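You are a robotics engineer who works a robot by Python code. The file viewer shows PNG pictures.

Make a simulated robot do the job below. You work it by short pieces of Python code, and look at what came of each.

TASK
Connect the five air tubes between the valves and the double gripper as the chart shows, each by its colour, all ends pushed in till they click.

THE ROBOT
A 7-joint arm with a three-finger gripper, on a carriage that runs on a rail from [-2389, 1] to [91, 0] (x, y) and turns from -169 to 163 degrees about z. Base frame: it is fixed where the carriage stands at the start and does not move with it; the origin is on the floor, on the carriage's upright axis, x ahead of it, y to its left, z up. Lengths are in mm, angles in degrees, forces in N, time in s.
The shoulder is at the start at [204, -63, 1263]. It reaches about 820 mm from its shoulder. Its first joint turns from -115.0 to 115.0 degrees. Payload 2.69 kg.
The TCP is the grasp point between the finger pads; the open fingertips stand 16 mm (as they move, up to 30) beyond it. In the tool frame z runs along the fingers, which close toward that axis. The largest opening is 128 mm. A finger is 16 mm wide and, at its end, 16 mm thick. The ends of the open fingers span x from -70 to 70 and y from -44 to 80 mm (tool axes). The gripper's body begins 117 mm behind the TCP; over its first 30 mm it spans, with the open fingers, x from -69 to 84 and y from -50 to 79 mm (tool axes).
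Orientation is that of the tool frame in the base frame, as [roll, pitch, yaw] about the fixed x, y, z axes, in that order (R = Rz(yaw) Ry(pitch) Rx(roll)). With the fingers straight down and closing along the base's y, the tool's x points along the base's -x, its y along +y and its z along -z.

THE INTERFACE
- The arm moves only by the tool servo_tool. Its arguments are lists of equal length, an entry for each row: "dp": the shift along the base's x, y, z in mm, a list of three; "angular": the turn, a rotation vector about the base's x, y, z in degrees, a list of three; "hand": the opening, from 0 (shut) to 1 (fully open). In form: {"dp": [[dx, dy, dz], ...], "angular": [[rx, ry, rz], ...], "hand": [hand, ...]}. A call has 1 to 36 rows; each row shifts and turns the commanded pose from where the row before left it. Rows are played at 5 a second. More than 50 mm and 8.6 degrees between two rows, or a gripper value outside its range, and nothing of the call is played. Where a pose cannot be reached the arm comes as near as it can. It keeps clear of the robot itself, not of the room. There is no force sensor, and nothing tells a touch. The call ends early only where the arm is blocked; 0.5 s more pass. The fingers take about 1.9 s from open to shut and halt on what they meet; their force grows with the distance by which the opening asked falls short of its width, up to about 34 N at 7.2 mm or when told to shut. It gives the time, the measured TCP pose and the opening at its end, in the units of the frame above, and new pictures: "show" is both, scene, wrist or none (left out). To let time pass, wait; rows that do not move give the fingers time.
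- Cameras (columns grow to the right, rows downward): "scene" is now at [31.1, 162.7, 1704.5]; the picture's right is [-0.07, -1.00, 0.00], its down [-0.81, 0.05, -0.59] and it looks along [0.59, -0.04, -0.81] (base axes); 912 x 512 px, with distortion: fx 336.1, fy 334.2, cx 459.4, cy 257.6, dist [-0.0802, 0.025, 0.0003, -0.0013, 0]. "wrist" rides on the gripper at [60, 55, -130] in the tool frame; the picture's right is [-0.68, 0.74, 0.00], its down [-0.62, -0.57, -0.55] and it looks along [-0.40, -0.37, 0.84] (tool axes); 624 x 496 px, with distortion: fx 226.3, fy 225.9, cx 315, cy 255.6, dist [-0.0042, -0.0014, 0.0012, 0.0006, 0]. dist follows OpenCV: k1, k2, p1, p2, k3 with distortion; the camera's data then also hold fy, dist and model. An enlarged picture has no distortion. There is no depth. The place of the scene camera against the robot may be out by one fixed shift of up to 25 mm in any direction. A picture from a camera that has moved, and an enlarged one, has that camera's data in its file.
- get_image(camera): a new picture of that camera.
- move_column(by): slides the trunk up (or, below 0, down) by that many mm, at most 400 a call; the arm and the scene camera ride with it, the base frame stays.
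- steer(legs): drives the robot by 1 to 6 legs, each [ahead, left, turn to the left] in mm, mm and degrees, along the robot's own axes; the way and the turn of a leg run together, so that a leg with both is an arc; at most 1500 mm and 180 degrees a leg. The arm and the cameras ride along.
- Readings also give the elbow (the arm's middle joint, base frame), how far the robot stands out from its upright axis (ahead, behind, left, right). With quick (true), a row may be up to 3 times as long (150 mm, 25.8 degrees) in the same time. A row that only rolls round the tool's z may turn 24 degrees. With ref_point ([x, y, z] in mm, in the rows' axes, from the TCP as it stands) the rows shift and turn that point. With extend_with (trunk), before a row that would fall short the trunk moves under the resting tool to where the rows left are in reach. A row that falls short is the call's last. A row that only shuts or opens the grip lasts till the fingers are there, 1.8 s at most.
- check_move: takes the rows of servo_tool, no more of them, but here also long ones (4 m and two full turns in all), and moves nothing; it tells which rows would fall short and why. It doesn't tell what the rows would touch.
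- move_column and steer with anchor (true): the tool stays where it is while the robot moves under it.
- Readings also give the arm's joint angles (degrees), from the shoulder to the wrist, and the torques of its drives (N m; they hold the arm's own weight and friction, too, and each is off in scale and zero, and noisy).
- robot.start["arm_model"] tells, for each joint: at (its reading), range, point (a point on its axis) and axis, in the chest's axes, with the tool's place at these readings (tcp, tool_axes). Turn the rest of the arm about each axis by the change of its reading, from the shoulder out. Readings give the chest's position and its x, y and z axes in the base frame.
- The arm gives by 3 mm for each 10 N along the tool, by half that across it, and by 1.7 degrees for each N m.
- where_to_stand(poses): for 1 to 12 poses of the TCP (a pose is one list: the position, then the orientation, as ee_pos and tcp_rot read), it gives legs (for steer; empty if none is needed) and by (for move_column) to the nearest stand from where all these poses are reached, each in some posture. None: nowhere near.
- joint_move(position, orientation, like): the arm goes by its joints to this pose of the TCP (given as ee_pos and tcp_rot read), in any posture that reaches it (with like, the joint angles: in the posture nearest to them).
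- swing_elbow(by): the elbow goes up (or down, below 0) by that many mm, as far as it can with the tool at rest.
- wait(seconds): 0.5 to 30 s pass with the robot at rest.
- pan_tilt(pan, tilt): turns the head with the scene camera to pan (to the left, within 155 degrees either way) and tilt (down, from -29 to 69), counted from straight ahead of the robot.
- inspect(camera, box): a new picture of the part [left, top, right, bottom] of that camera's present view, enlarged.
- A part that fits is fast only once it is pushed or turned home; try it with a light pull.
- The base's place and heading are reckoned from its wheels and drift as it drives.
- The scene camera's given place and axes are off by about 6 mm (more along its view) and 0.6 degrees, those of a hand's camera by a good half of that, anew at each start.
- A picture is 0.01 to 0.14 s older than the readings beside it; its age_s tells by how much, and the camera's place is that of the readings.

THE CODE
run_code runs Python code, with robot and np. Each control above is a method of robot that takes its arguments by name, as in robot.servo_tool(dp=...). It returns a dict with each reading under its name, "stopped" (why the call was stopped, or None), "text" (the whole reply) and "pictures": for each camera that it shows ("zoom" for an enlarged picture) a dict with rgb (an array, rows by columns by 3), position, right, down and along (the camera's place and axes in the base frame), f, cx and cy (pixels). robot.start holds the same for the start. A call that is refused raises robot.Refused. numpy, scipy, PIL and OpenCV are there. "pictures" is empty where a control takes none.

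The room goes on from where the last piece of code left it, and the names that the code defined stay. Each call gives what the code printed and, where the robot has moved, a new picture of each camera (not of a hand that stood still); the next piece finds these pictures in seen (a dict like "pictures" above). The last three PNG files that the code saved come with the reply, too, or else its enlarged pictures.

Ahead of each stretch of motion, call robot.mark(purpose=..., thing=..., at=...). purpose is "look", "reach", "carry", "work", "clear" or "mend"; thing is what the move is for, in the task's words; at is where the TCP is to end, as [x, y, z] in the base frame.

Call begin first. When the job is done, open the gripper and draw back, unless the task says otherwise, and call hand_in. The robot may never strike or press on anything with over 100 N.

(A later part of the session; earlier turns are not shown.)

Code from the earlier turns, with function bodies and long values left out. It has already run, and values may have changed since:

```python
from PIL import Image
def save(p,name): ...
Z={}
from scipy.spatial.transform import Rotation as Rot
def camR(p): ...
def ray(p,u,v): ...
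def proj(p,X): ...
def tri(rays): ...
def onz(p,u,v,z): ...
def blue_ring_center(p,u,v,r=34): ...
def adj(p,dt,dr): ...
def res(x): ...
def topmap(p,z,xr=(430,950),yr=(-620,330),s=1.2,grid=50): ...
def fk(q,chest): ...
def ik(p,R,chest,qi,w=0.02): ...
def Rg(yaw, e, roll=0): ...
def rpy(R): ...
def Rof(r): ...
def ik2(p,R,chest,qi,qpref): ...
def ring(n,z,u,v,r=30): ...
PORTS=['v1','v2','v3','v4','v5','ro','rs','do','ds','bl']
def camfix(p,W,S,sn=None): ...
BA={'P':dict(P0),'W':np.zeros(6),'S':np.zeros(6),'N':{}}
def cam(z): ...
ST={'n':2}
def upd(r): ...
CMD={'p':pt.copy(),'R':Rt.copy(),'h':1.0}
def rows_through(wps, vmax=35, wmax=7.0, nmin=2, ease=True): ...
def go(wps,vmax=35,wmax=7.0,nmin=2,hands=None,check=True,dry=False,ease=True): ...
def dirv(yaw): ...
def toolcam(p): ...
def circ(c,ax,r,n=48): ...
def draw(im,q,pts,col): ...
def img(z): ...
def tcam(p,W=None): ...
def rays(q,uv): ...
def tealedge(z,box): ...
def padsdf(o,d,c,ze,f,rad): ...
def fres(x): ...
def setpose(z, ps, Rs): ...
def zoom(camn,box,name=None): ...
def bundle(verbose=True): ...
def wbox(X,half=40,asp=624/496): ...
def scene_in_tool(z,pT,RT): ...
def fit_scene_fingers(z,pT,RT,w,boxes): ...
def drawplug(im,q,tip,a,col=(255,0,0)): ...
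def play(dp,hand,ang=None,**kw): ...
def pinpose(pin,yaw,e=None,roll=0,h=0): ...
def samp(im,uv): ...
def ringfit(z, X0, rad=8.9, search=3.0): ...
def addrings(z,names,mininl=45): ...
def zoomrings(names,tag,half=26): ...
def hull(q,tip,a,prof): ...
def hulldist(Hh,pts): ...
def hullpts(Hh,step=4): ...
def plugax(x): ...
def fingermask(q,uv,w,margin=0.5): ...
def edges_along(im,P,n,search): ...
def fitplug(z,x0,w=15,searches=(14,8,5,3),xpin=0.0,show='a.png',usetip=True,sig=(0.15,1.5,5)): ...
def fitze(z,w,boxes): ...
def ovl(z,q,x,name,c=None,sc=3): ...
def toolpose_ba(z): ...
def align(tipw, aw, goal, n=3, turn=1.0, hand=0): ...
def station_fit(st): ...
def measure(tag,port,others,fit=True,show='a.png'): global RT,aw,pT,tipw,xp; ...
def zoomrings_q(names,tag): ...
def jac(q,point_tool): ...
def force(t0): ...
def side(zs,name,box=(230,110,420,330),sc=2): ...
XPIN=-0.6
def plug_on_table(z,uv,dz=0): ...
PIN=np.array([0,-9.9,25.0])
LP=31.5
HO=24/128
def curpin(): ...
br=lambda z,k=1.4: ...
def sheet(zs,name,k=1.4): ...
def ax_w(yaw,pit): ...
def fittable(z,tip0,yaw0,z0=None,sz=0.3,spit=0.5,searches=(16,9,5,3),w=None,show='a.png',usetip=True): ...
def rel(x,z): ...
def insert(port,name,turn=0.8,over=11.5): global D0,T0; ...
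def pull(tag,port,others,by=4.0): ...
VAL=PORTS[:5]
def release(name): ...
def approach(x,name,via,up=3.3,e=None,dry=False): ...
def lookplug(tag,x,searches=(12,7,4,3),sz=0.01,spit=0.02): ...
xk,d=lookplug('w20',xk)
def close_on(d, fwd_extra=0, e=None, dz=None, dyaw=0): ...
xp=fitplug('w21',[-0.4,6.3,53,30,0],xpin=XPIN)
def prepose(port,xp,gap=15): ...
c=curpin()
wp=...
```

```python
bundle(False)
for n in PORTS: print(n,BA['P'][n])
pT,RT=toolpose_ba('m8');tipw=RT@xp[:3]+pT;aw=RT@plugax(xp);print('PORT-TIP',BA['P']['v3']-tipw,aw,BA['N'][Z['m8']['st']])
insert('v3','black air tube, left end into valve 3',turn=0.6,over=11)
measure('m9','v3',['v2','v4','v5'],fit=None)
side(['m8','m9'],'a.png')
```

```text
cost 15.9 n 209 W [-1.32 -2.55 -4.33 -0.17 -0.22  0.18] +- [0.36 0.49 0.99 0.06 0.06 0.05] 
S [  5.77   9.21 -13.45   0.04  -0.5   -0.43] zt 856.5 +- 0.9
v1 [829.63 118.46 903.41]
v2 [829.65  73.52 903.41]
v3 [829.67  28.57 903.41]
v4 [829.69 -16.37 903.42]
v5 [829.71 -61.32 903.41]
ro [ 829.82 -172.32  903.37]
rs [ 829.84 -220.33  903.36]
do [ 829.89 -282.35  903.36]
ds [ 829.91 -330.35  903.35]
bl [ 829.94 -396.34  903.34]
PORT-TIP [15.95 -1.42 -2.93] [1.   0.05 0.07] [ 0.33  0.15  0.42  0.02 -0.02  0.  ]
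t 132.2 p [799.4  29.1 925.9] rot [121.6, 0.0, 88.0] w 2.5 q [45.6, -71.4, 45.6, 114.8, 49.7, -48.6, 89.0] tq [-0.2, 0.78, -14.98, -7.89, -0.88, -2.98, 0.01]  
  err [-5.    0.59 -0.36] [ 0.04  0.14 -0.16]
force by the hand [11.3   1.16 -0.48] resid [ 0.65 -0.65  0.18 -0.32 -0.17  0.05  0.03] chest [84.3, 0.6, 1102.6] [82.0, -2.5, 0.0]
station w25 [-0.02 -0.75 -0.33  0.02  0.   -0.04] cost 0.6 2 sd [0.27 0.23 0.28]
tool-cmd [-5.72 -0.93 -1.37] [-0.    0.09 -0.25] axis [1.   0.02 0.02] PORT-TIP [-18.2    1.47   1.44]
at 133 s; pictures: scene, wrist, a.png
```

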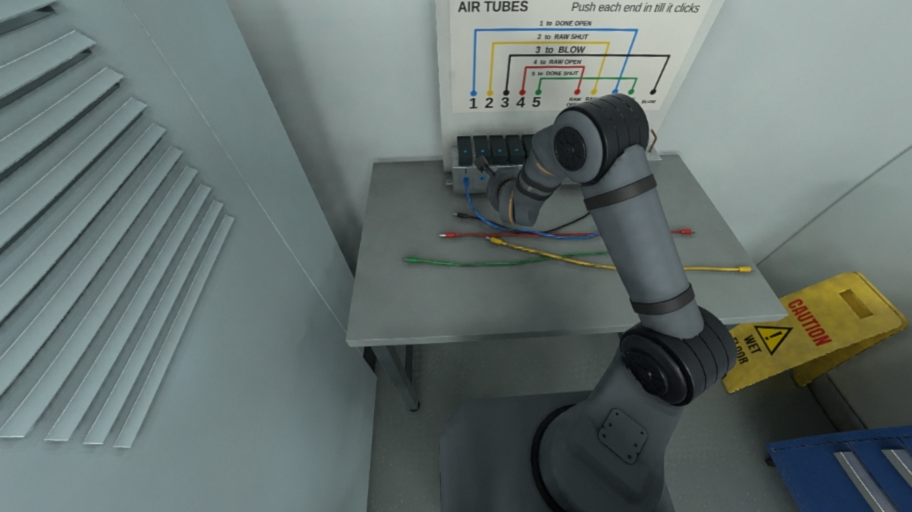

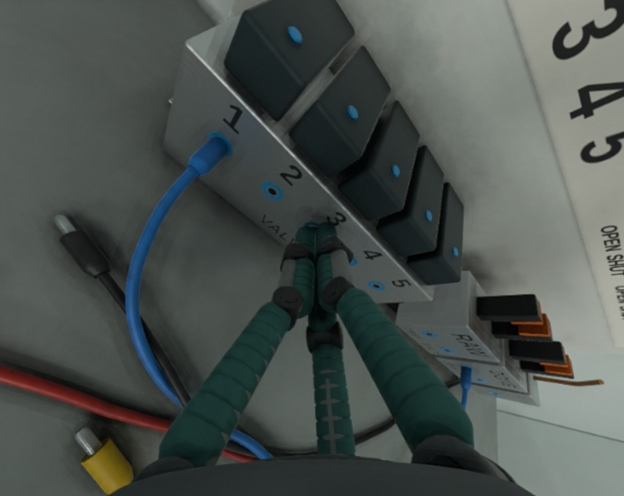

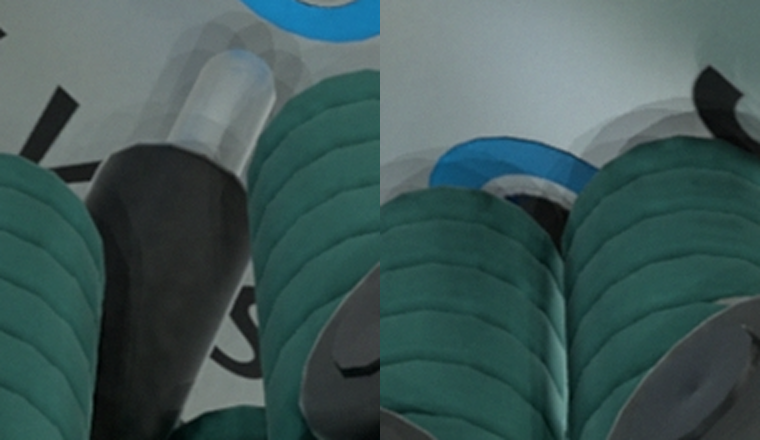

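```python
zoom('wrist',[30,195,160,300],'w22');zoom('scene',[440,195,510,235],'s18')
pp,yw=plug_on_table('s18',[(185,225),(222,246),(330,300)]) if False else (None,None)
sheet(['w22'],'a.png');sheet(['s18'],'b.png')
robot.mark(purpose='mend',thing='black air tube, left end',at=[735,95,950])
c=curpin();E=26
go([pinpose(c+[-30,0,4],-2,e=31,h=10/128),pinpose([760,60,935],15,e=28,h=HO),pinpose([735,115,925],45,h=HO)],vmax=30)
zoom('scene',[370,150,770,300],'s19');Image.fromarray(topmap(cam('s19'),BA['zt'])).save('map.png')
```

```text
t 134.7 p [722.  101.5 943.5] rot [116.2, -0.1, 134.8] w 23.5 q [59.9, -70.5, 44.6, 119.1, -24.5, -59.4, 117.6] tq [-0.25, 0.39, -13.44, -4.04, 0.22, -1.47, 0.04]  
  rows 9 err [-0.18 -0.68 -1.36] [-0.07  0.21 -0.2 ]
at 135 s; pictures: scene, wrist, a.png, b.png, map.png
```

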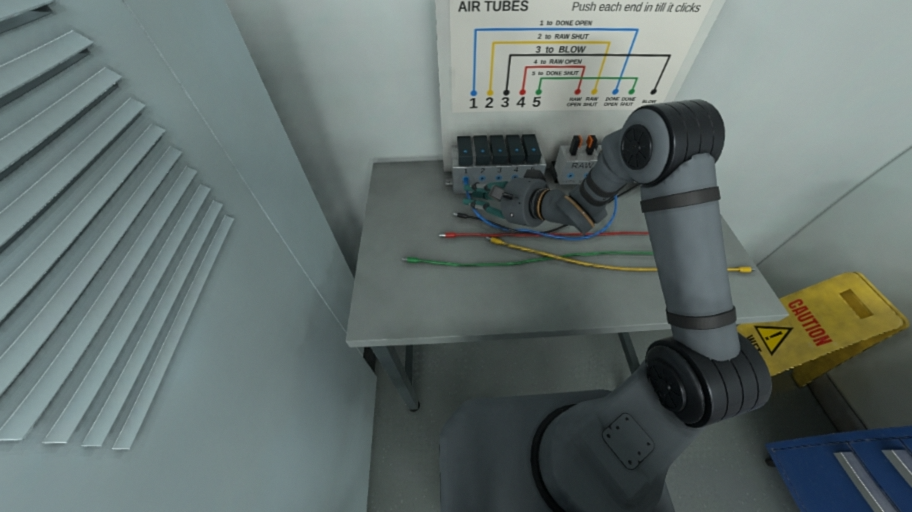

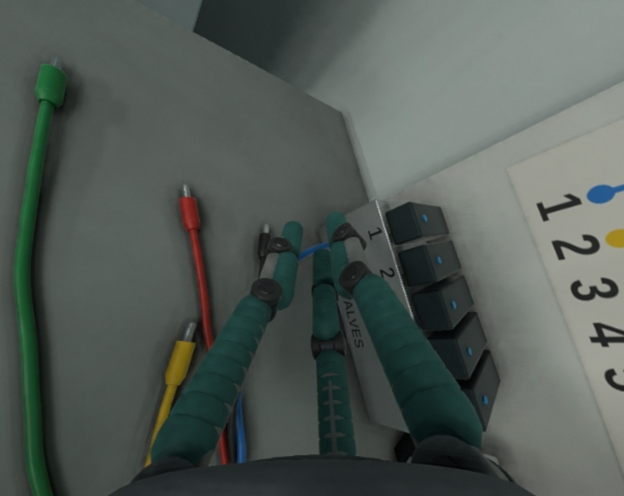

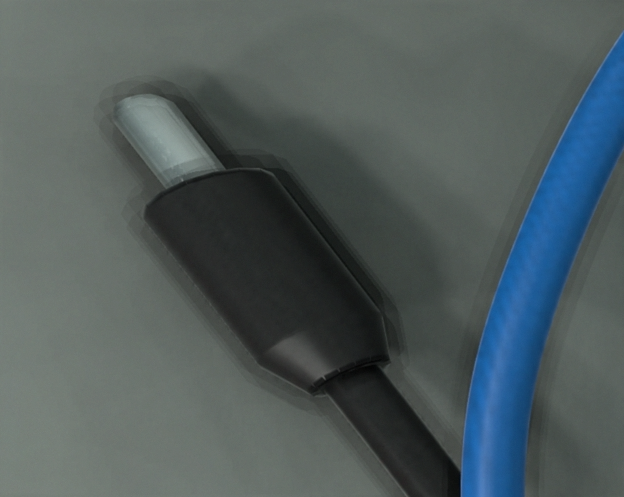

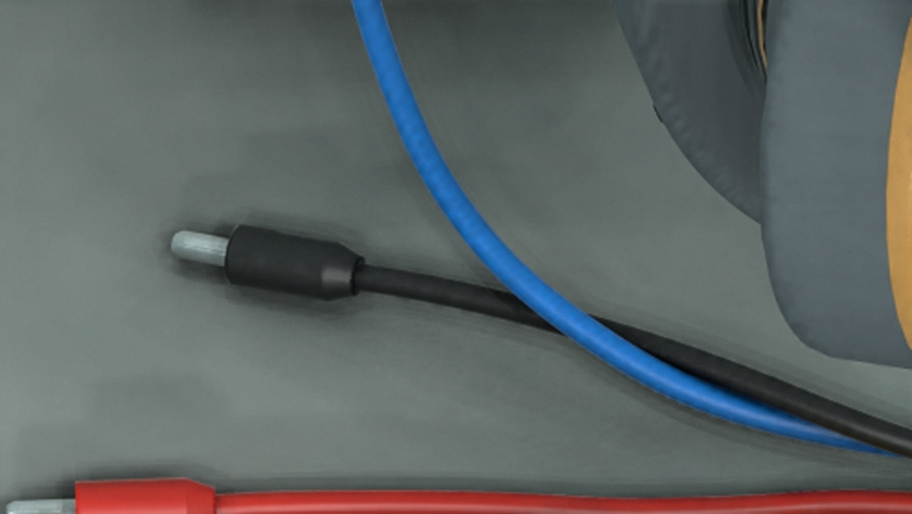

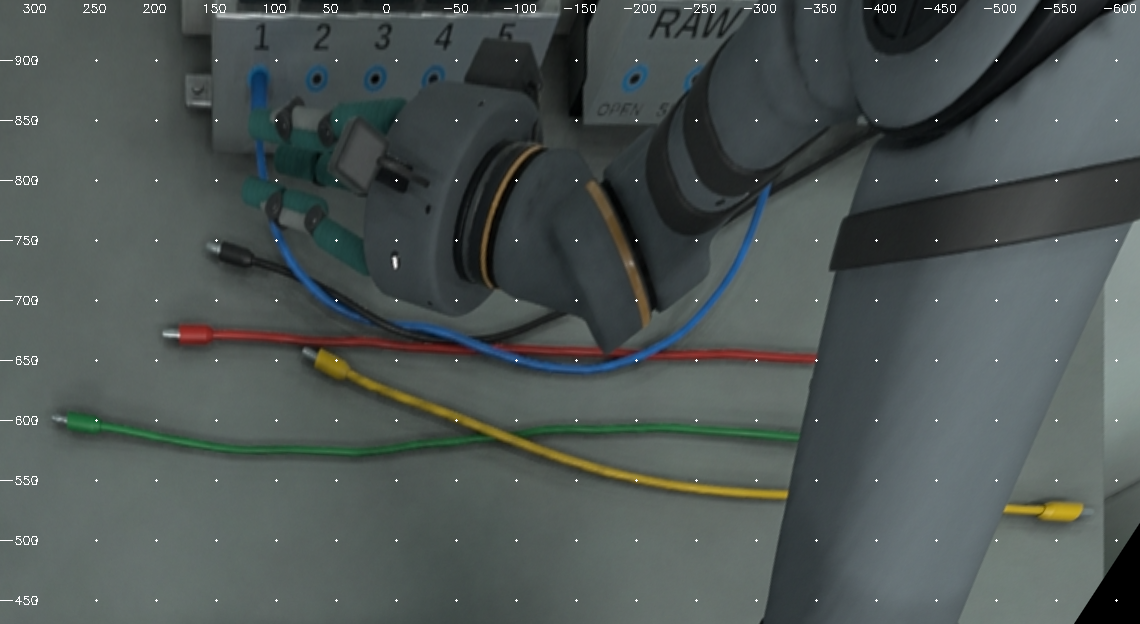

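```python
robot.mark(purpose='mend',thing='black air tube, near its right end',at=list(pinpose([788,-313,856],-52,46)[0]))
wp=[pinpose([760,-40,960],5,34,h=HO),pinpose([765,-240,945],-42,44,h=HO),pinpose([778,-305,895],-52,46,h=HO)]
go(wp,dry=True);go(wp,vmax=40)
zoom('wrist',[150,100,430,323],'w23');zoom('scene',[570,150,690,218],'s20');sheet(['w23'],'a.png');sheet(['s20'],'b.png')
```

```text
17 every row is in reach
t 138.4 p [ 768.1 -289.3  924.2] rot [136.1, -0.4, 38.6] w 23.5 q [29.2, -19.1, 40.3, 106.1, 93.5, -31.4, 45.8] tq [4.19, 3.34, -11.18, -5.21, -0.76, -1.73, 0.02]  
  rows 16 err [-3.59  7.63  4.34] [ 0.33 -0.25  0.6 ]
at 138 s; pictures: scene, wrist, a.png, b.png
```

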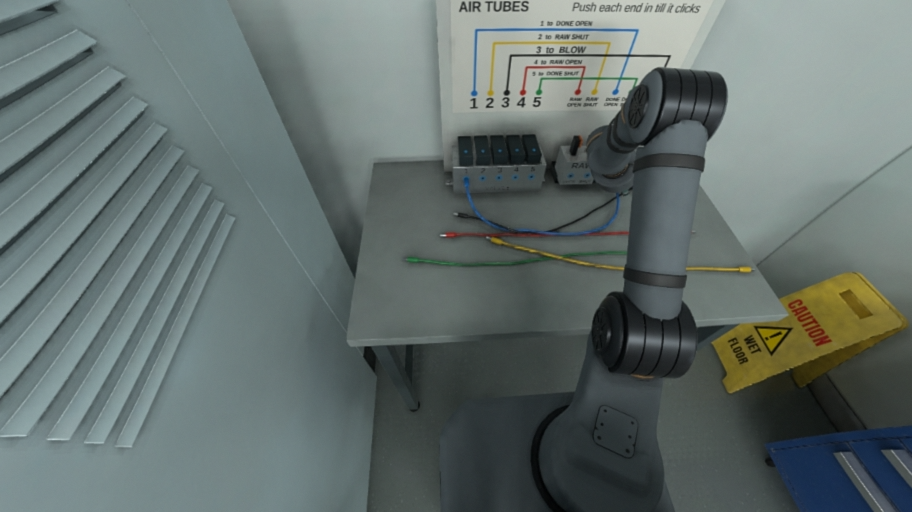

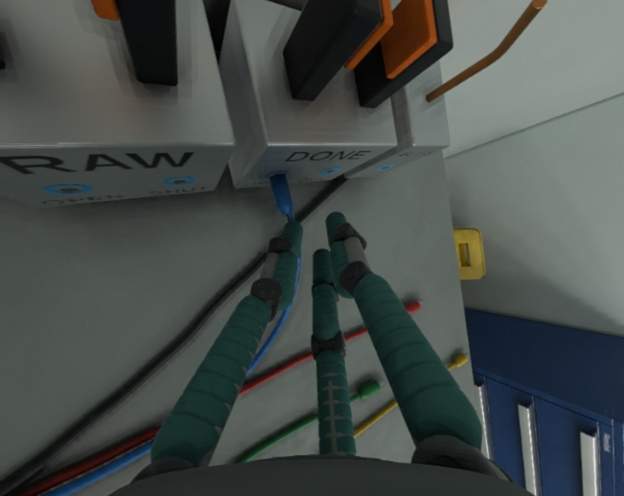

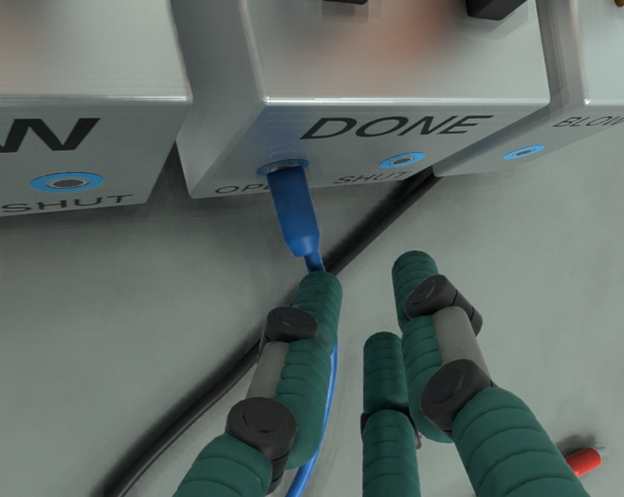

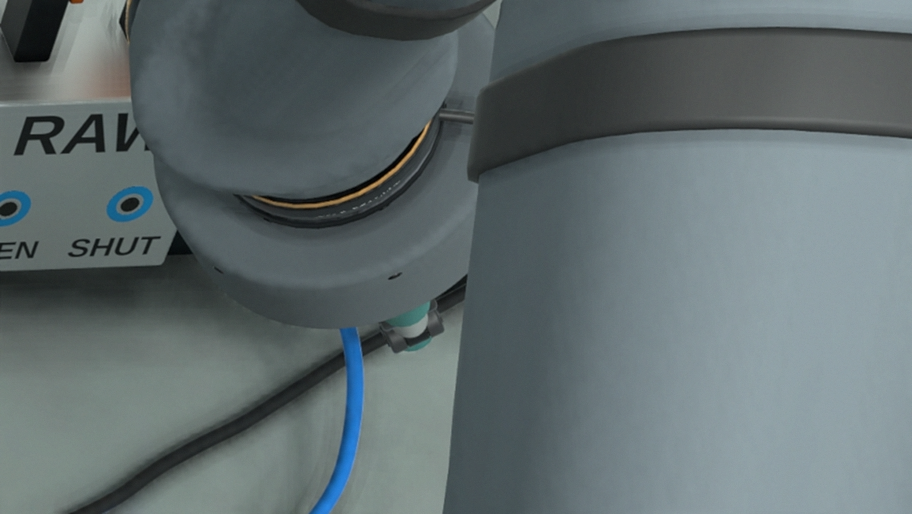

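```python
play([[-5,10,10],[-8,8,18]],[HO]*2)
zoom('wrist',[150,100,430,323],'w24');zoom('wrist',[235,150,339,233],'w25');sheet(['w24','w25'],'a.png')
```

```text
t 139.3 p [ 758.2 -279.6  948.4] rot [135.9, 0.0, 38.1] w 23.5 q [26.9, -17.9, 34.7, 109.9, 98.3, -32.7, 42.2] tq [-0.75, 0.6, -12.94, -5.28, -0.54, -0.95, -0.05]  
  err [-0.49 -0.67  0.54] [-0.08 -0.06  0.1 ]
at 139 s; pictures: scene, wrist, a.png
```

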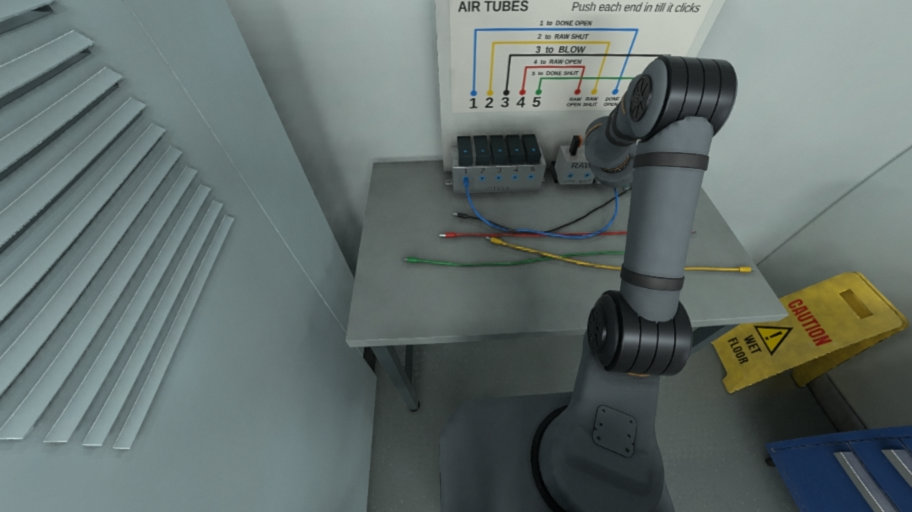

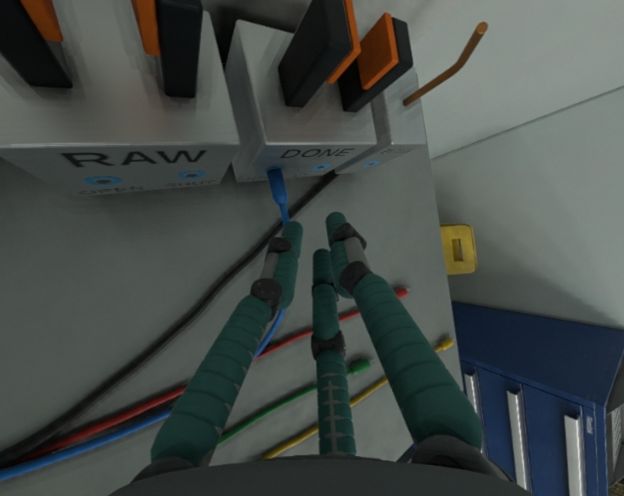

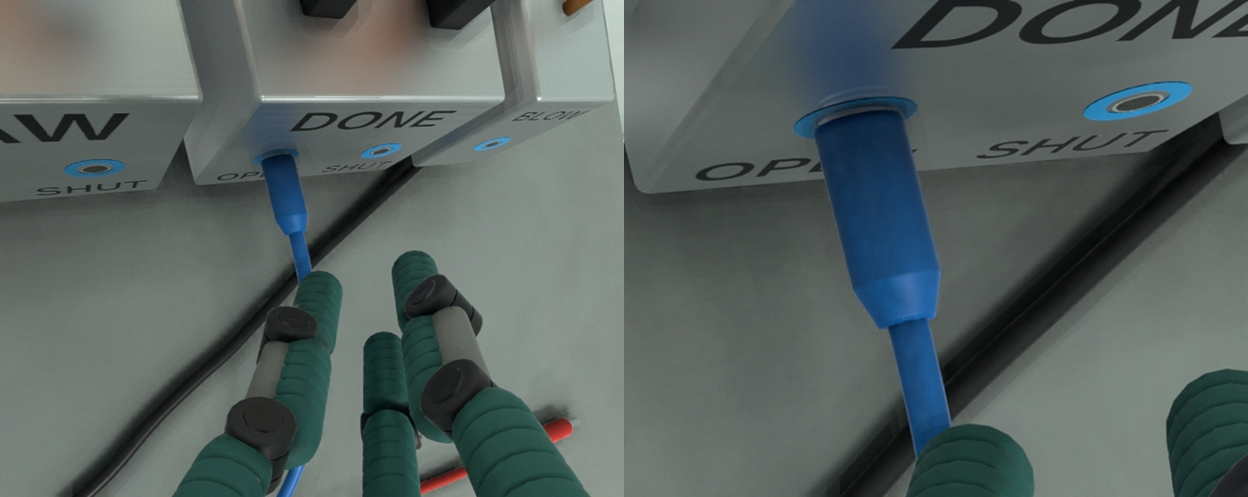

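```python
addrings('w24',['rs','ds','bl'],30);addrings('w25',['ds'],30);station_fit(Z['w25']['st'])
xq=fittable('w25',BA['P']['do']+[12.8,0,0],0,z0=903.4,sz=0.01,spit=3,searches=(8,5,3),usetip=False,w=23.5);print('depth',xq[0]-BA['P']['do'][0])
zoom('wrist',[0,0,624,496],'wf');q=cam('wf')
print('black',[onz(cam('w24'),u,v,854.5).round(0)[:2].tolist() for u,v in [(410,168),(370,206),(330,246),(280,298),(230,350),(180,390),(130,440),(90,490)]])
zoom('scene',[440,180,650,260],'s21');sheet(['s21'],'b.png');Image.fromarray(topmap(cam('s21'),854.5,xr=(560,860),yr=(-400,200),s=2)).save('map.png')
```

```text
rs w24 [ 94.88 167.84] 8.86 46 pred [ 95.65 166.58]
ds w24 [380.44 150.33] 9.1 18 pred [382.09 149.44]
bl w24 [491.09 142.95] 8.79 16 pred [492.91 142.82]
ds w25 [512.95 100.76] 8.92 45 pred [516.6  98. ]
station w28 [ 0.15 -0.22  0.68 -0.02 -0.01  0.  ] cost 0.3 2 sd [0.3  0.3  0.37]
w25 tip [ 842.92 -282.09  903.41] yaw,pit [1.27 0.02] cost 38.0 173
depth 13.028960342888581
black [[834.0, -383.0], [816.0, -351.0], [799.0, -323.0], [778.0, -290.0], [760.0, -260.0], [748.0, -235.0], [734.0, -211.0], [719.0, -192.0]]
at 139 s; pictures: a.png, b.png, map.png
```

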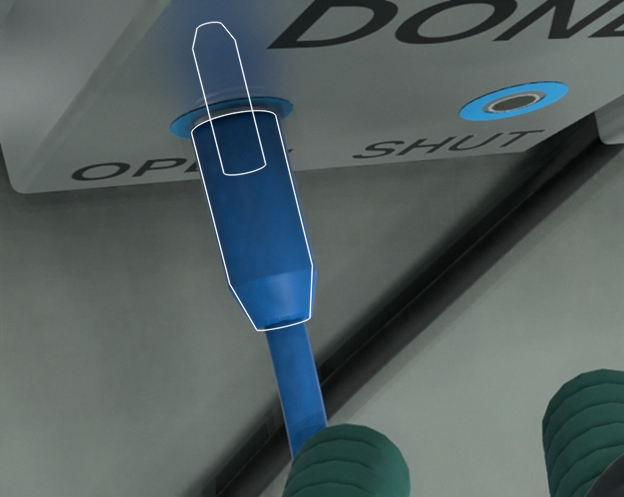

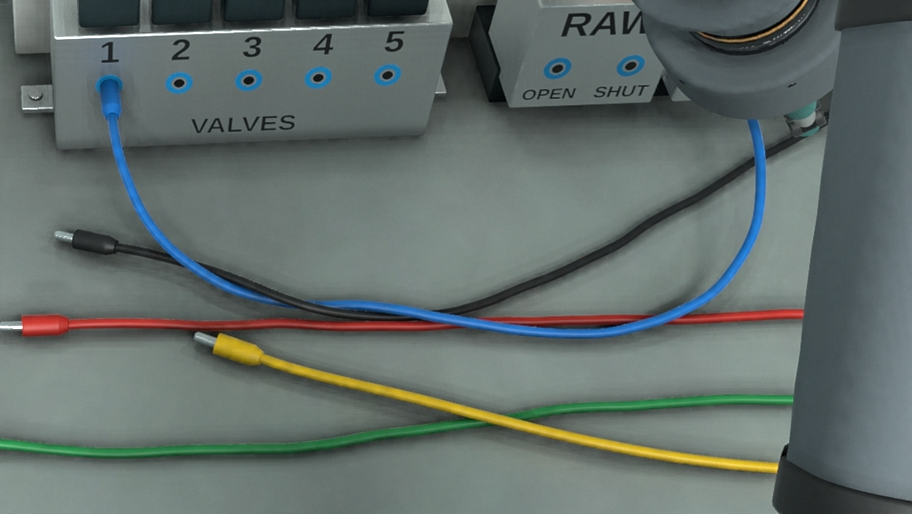

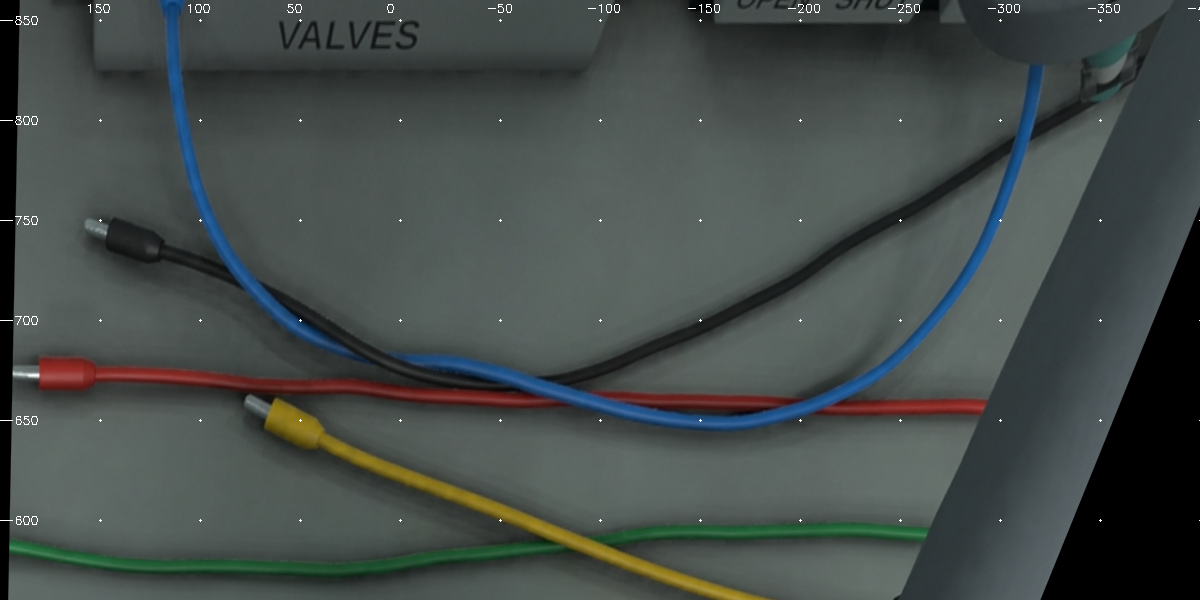

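```python
G=np.array([800.5,-326.5,0]);H2=26/128
robot.mark(purpose='mend',thing='black air tube, near its right end',at=list(pinpose(G+[0,0,858],-10,35)[0]))
wp=[pinpose([768,-322,925],-28,40,h=H2),pinpose([788,-330,892],-10,35,h=H2),pinpose(G+[-1,0,871],-10,35,h=H2),pinpose(G+[0,0,860.5],-10,35,h=H2)]
go(wp,dry=True);go(wp,vmax=18)
zoom('wrist',[220,160,400,303],'w26');zoom('scene',[590,165,670,210],'s22');sheet(['w26'],'a.png');sheet(['s22'],'b.png')
```

```text
9 every row is in reach
t 141.6 p [ 785.4 -325.   884.2] rot [124.9, 0.0, 79.8] w 25.2 q [84.9, -67.2, 59.0, 88.5, -8.9, -26.9, 107.0] tq [0.22, 0.47, -16.37, -5.79, 0.14, -1.51, 0.0]  
  rows 10 err [-0.52 -1.07  1.25] [-0.02 -0.1  -0.2 ]
at 142 s; pictures: scene, wrist, a.png, b.png
```

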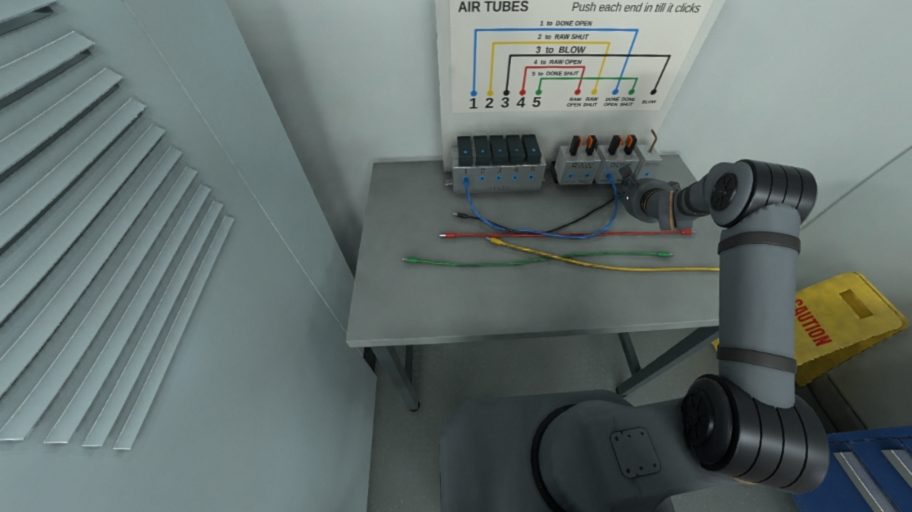

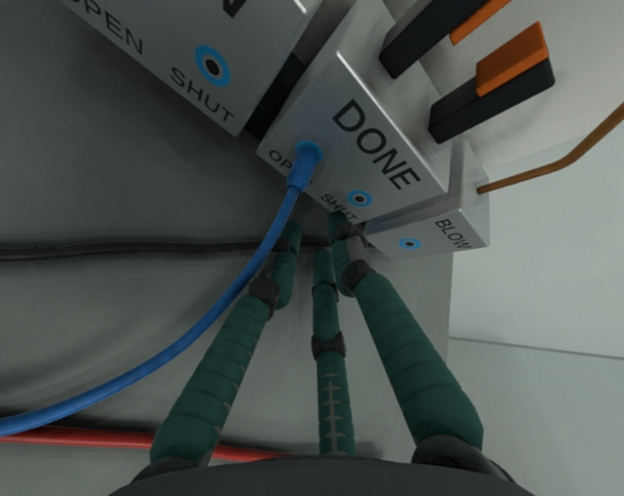

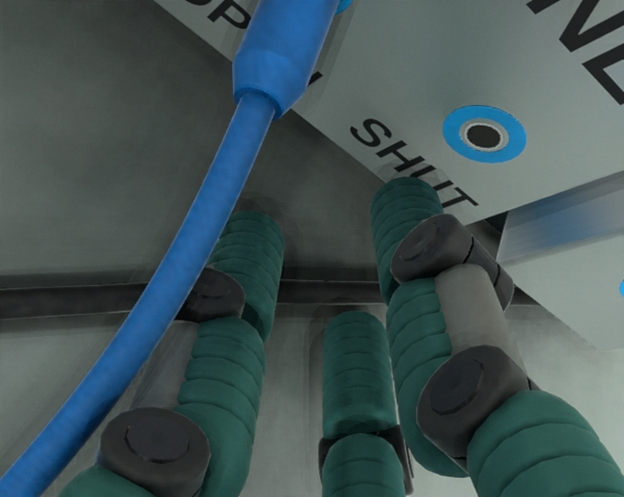

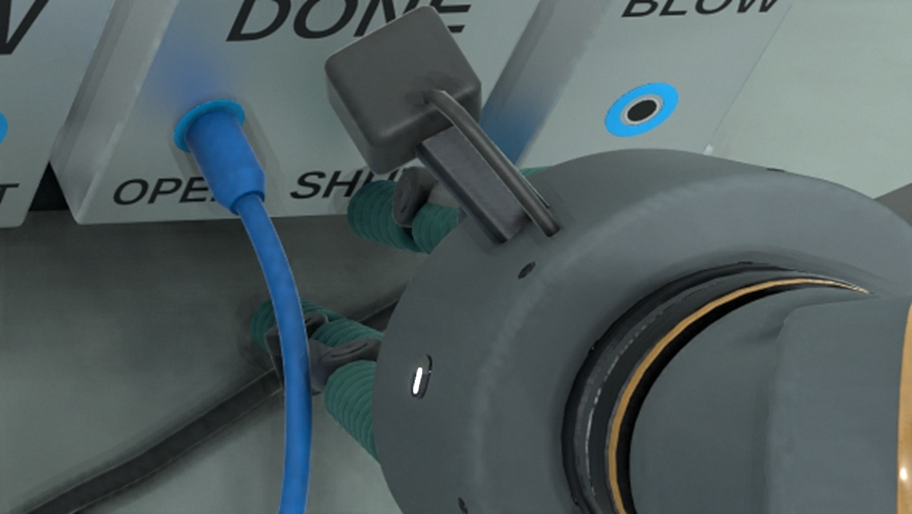

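```python
addrings('w26',['ds'],30);station_fit(Z['w26']['st'])
pT,RT=toolpose_ba('w26');print('pin',pT+RT@PIN,'tube',[onz(cam('w26'),u,v,853.5).round(1)[:2].tolist() for u,v in [(100,299),(290,291),(370,293)]])
play([[0,0,-2.5],[0,0,-3],[0,0,-3],[0,0,0]],[H2,16/128,4/128,0])
zoom('wrist',[220,160,400,303],'w27');sheet(['w27'],'a.png')
```

```text
ds w26 [483.32 134.85] 8.75 72 pred [480.59 130.51]
station w29 [ 0.51  0.83 -0.13  0.01 -0.    0.01] cost 0.5 1 sd [0.67 0.53 0.63]
pin [ 799.52 -327.22  860.49] tube [[775.9, -286.5], [800.9, -326.5], [813.0, -348.6]]
t 143.0 p [ 784.8 -324.6  878.6] rot [124.7, 0.0, 79.7] w 2.5 q [84.7, -67.0, 60.1, 88.0, -8.1, -27.7, 106.7] tq [0.14, 0.59, -13.82, -4.03, 0.19, -0.54, -0.07]  
  err [-1.12 -0.67  4.15] [-0.05 -0.3  -0.3 ]
at 143 s; pictures: scene, wrist, a.png
```

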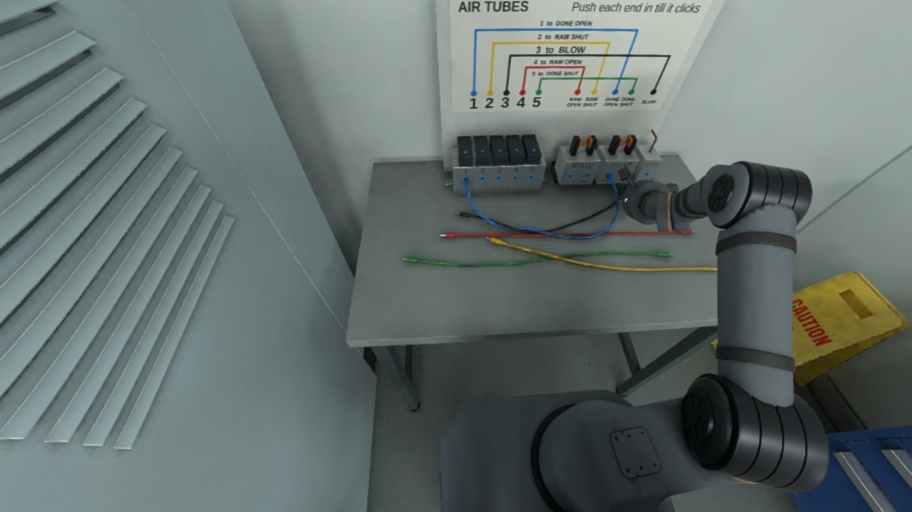

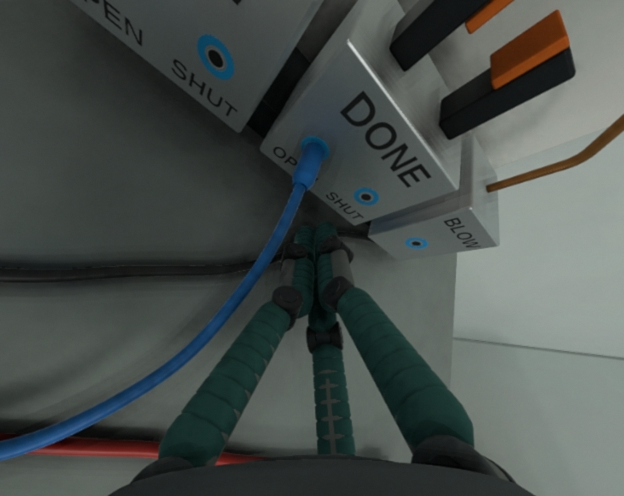

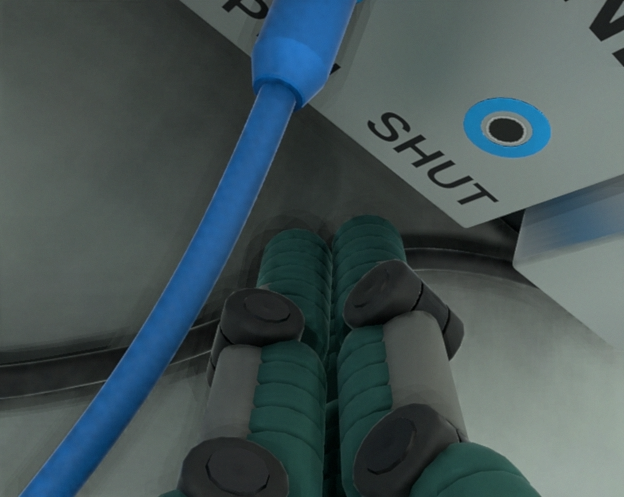

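```python
zd=852.6
robot.mark(purpose='mend',thing='black air tube, drawn out from under the BLOW block',at=list(pinpose([735,-410,zd],-66,35)[0]))
wp=[pinpose([770,-335,zd],-22,35),pinpose([745,-355,zd],-45,35),pinpose([735,-410,zd],-66,35)]
go(wp,dry=True);go(wp,vmax=20)
zoom('scene',[370,150,770,300],'s23');Image.fromarray(topmap(cam('s23'),855)).save('map.png')
```

```text
9 every row is in reach
t 145.3 p [ 727.9 -394.5  877.5] rot [124.8, -0.2, 23.9] w 2.5 q [57.6, -50.0, 58.7, 92.0, 96.0, -52.3, 67.8] tq [0.93, 1.85, -13.22, -3.06, -0.12, -0.94, -0.07]  
  rows 9 err [-1.08  1.98  2.45] [-0.1  -0.26 -0.1 ]
at 145 s; pictures: scene, wrist, map.png
```

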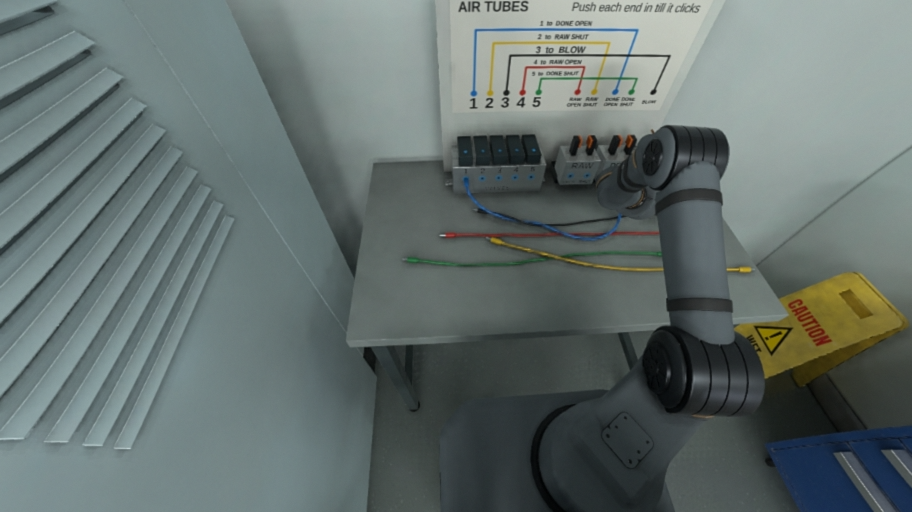

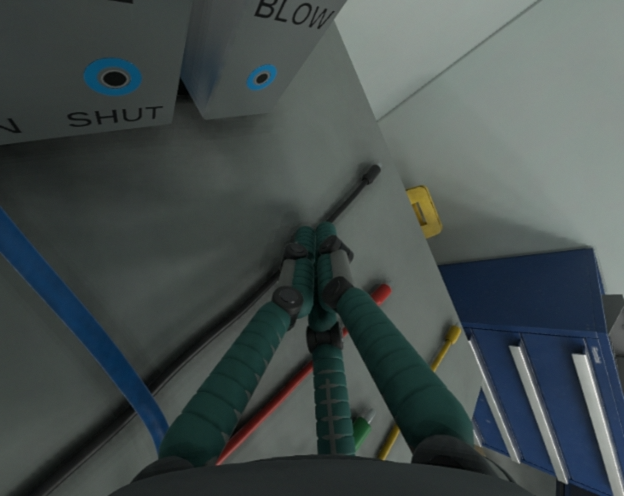

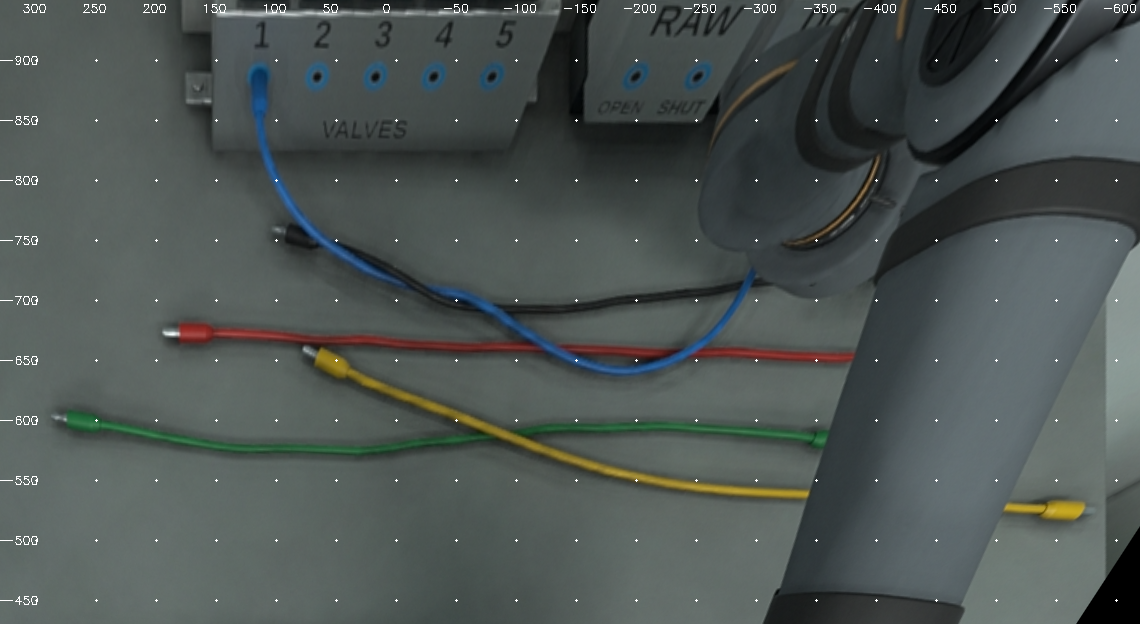

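```python
robot.mark(purpose='mend',thing='black air tube, drawn out of the blue one',at=list(pinpose([755,-580,zd],-88,35)[0]))
wp=[pinpose([745,-470,zd],-80,35),pinpose([755,-580,zd],-88,35)]
go(wp,dry=True);go(wp,vmax=22)
zoom('scene',[370,150,770,300],'s24');Image.fromarray(topmap(cam('s24'),855)).save('map.png')
```

```text
7 would fall short: row 7 (row 7: the arm can't take that pose from this posture; short by 11.0 mm and 1.0 degrees; no clear posture reaches the last pose from here; it does with the tool turned by [0.0, -9.0, 12.0] degrees about the base axes; with extend_with the robot looks for a place from which the rows are in reach)
t 147.4 p [ 753.4 -551.9  876.5] rot [124.8, -0.2, 3.1] w 2.5 q [28.9, -0.5, 88.9, 19.1, 137.5, -63.6, 15.5] tq [1.81, 1.41, -14.39, -4.62, -0.63, -0.15, 0.04]  
  rows 9 err [-1.08 13.31  1.45] [-0.19 -0.21  1.1 ]
at 148 s; pictures: scene, wrist, map.png
```

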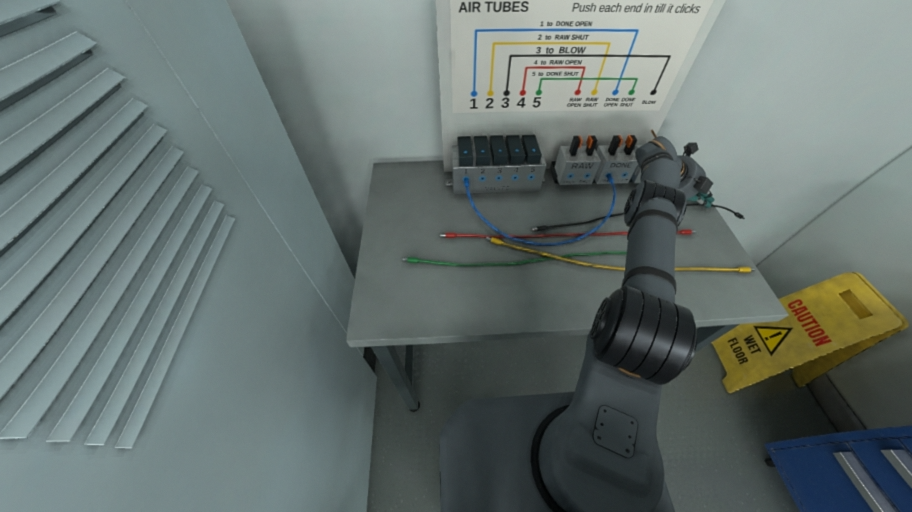

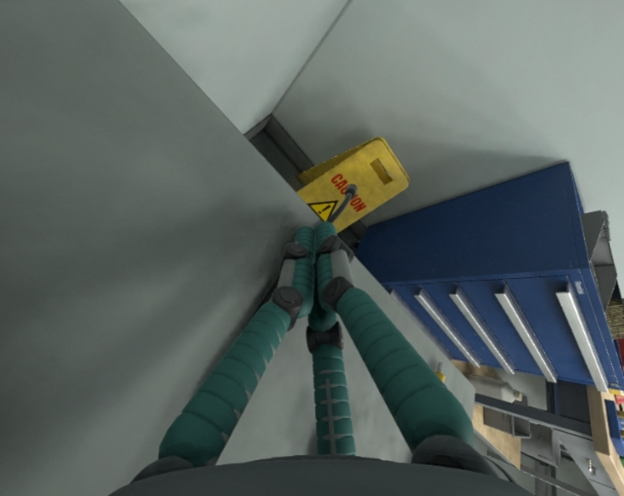

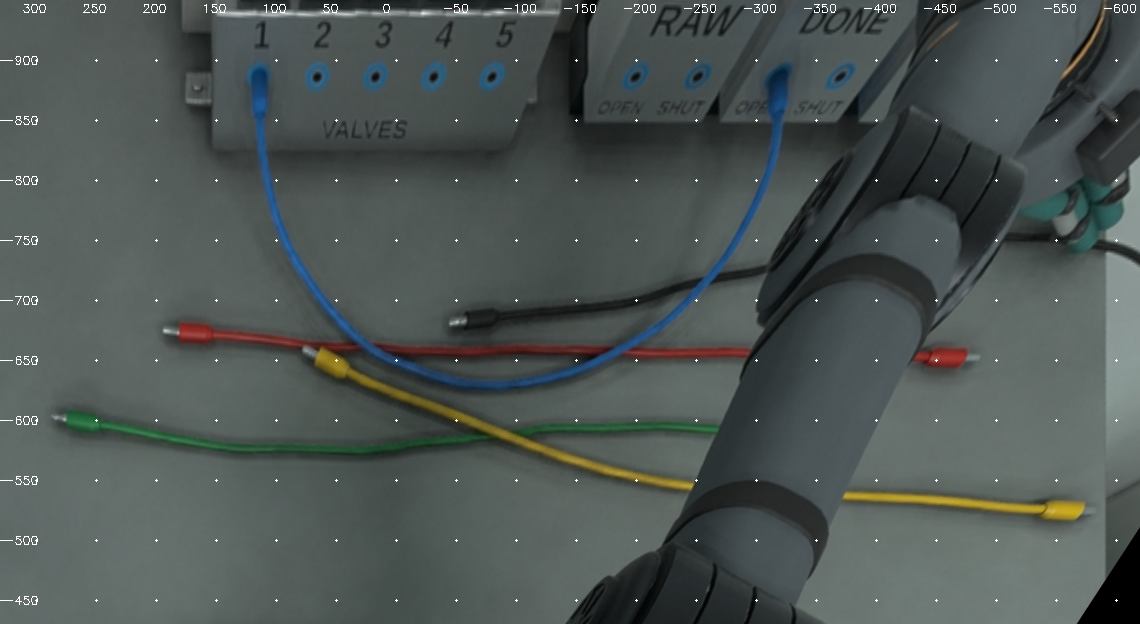

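```python
print(ST['r']['text'])
zoom('scene',[500,205,580,250],'s25');zoom('scene',[440,160,560,200],'s26');addrings('s26',VAL[1:]);station_fit(Z['s25']['st'])
xk=fittable('s25',[681,-44],97,sz=0.01,spit=0.02,searches=(25,14,8,4))
zoom('scene',[690,185,770,230],'s27');sheet(['s27'],'b.png')
```

```text
time_s: 147.4
ee_pos: [753.4, -551.9, 876.5]
tcp_rot: [124.8, -0.2, 3.1]
gripper_width: 2.5
joint angles: [28.9, -0.5, 88.9, 19.1, 137.5, -63.6, 15.5]
joint torques: [1.81, 1.41, -14.39, -4.62, -0.63, -0.15, 0.04]
elbow: [534.5, -210.6, 1075.3]
out of reach, approached as far as the arm can: row 9 (row 9: the arm can't take that pose from this posture; short by 13.0 mm and 1.0 degrees)
joints allow a turn about the tool's z of: [160.0, -190.0]
trunk travel left (down, up): [-720.0, 270.0]
robot x, y, heading: [82.0, -2.5, 0.0]
stands out: [745.0, 2685.0, 223.0, 585.0]
chest position: [85.0, 2.0, 1105.2]
chest axes: [[1.0, 0.002, 0.0007], [-0.002, 1.0, -0.0008], [-0.0007, 0.0008, 1.0]]
head pan, tilt: [-3.8, 54.0]
v2 s26 [319.67 248.78] 8.72 69 pred [320.06 248.3 ]
v3 s26 [443.3  244.09] 8.7 72 pred [443.62 243.68]
v4 s26 [566.54 239.46] 8.73 71 pred [566.82 239.08]
v5 s26 [689.46 234.91] 8.74 68 pred [689.65 234.51]
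station s32 [ 0.1  -0.07 -0.02  0.   -0.01 -0.  ] cost 0.0 4 sd [0.86 0.8  0.84]
s25 tip [679.92 -43.81 856.47] yaw,pit [97.18  0.  ] cost 19.7 139
at 148 s; pictures: a.png, b.png
```

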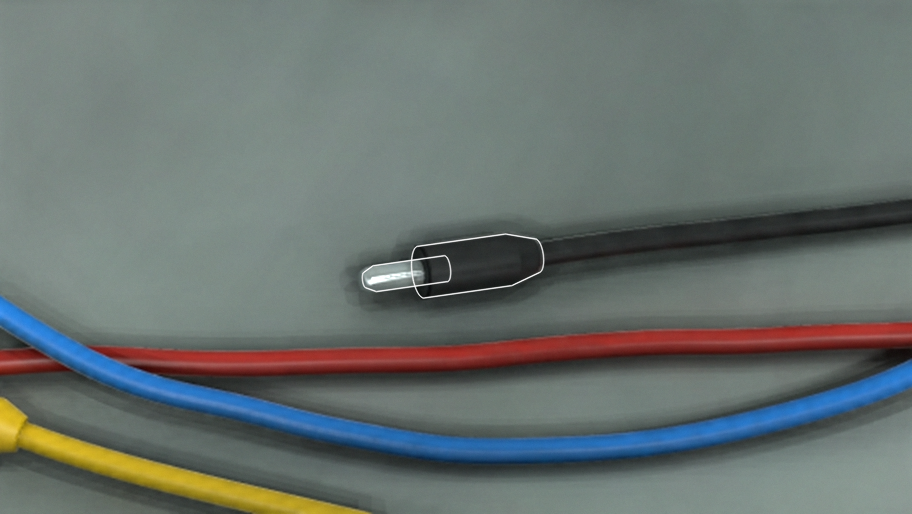

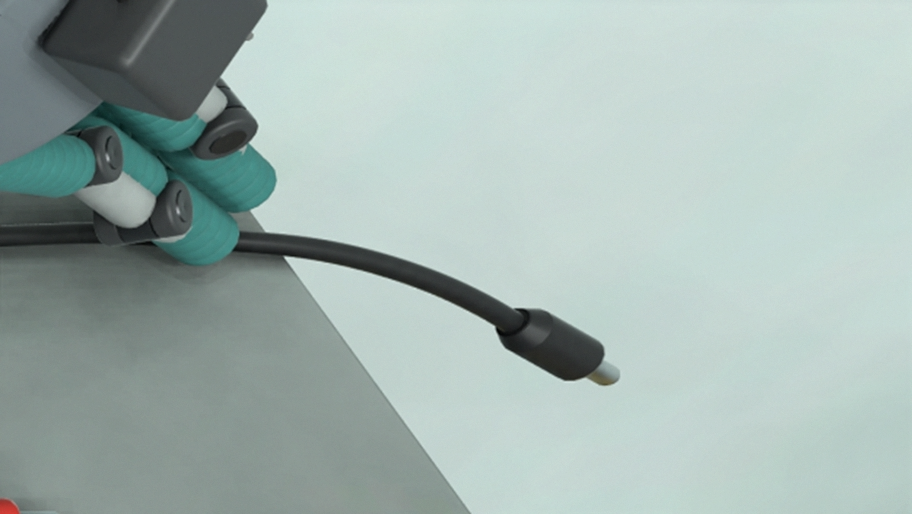

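```python
CMD['p']=ST['p']+[1,0,-1.5];CMD['R']=Rg(-87,35)
robot.mark(purpose='mend',thing='black air tube, back onto the table',at=list(pinpose([762,-515,zd],-64,35)[0]))
go([pinpose([762,-515,zd],-64,35)],vmax=18)
zoom('scene',[370,150,770,300],'s28');Image.fromarray(topmap(cam('s28'),855)).save('map.png')
```

```text
t 149.1 p [ 752.6 -503.9  878. ] rot [124.5, 0.1, 25.8] w 2.5 q [-9.9, 52.6, 70.8, 61.6, 77.8, -21.5, 36.5] tq [-2.12, -0.93, -14.4, -4.22, -0.22, 0.28, 0.08]  
  rows 5 err [-2.91 -2.2   2.95] [-0.49 -0.13 -0.2 ]
at 149 s; pictures: scene, wrist, map.png
```

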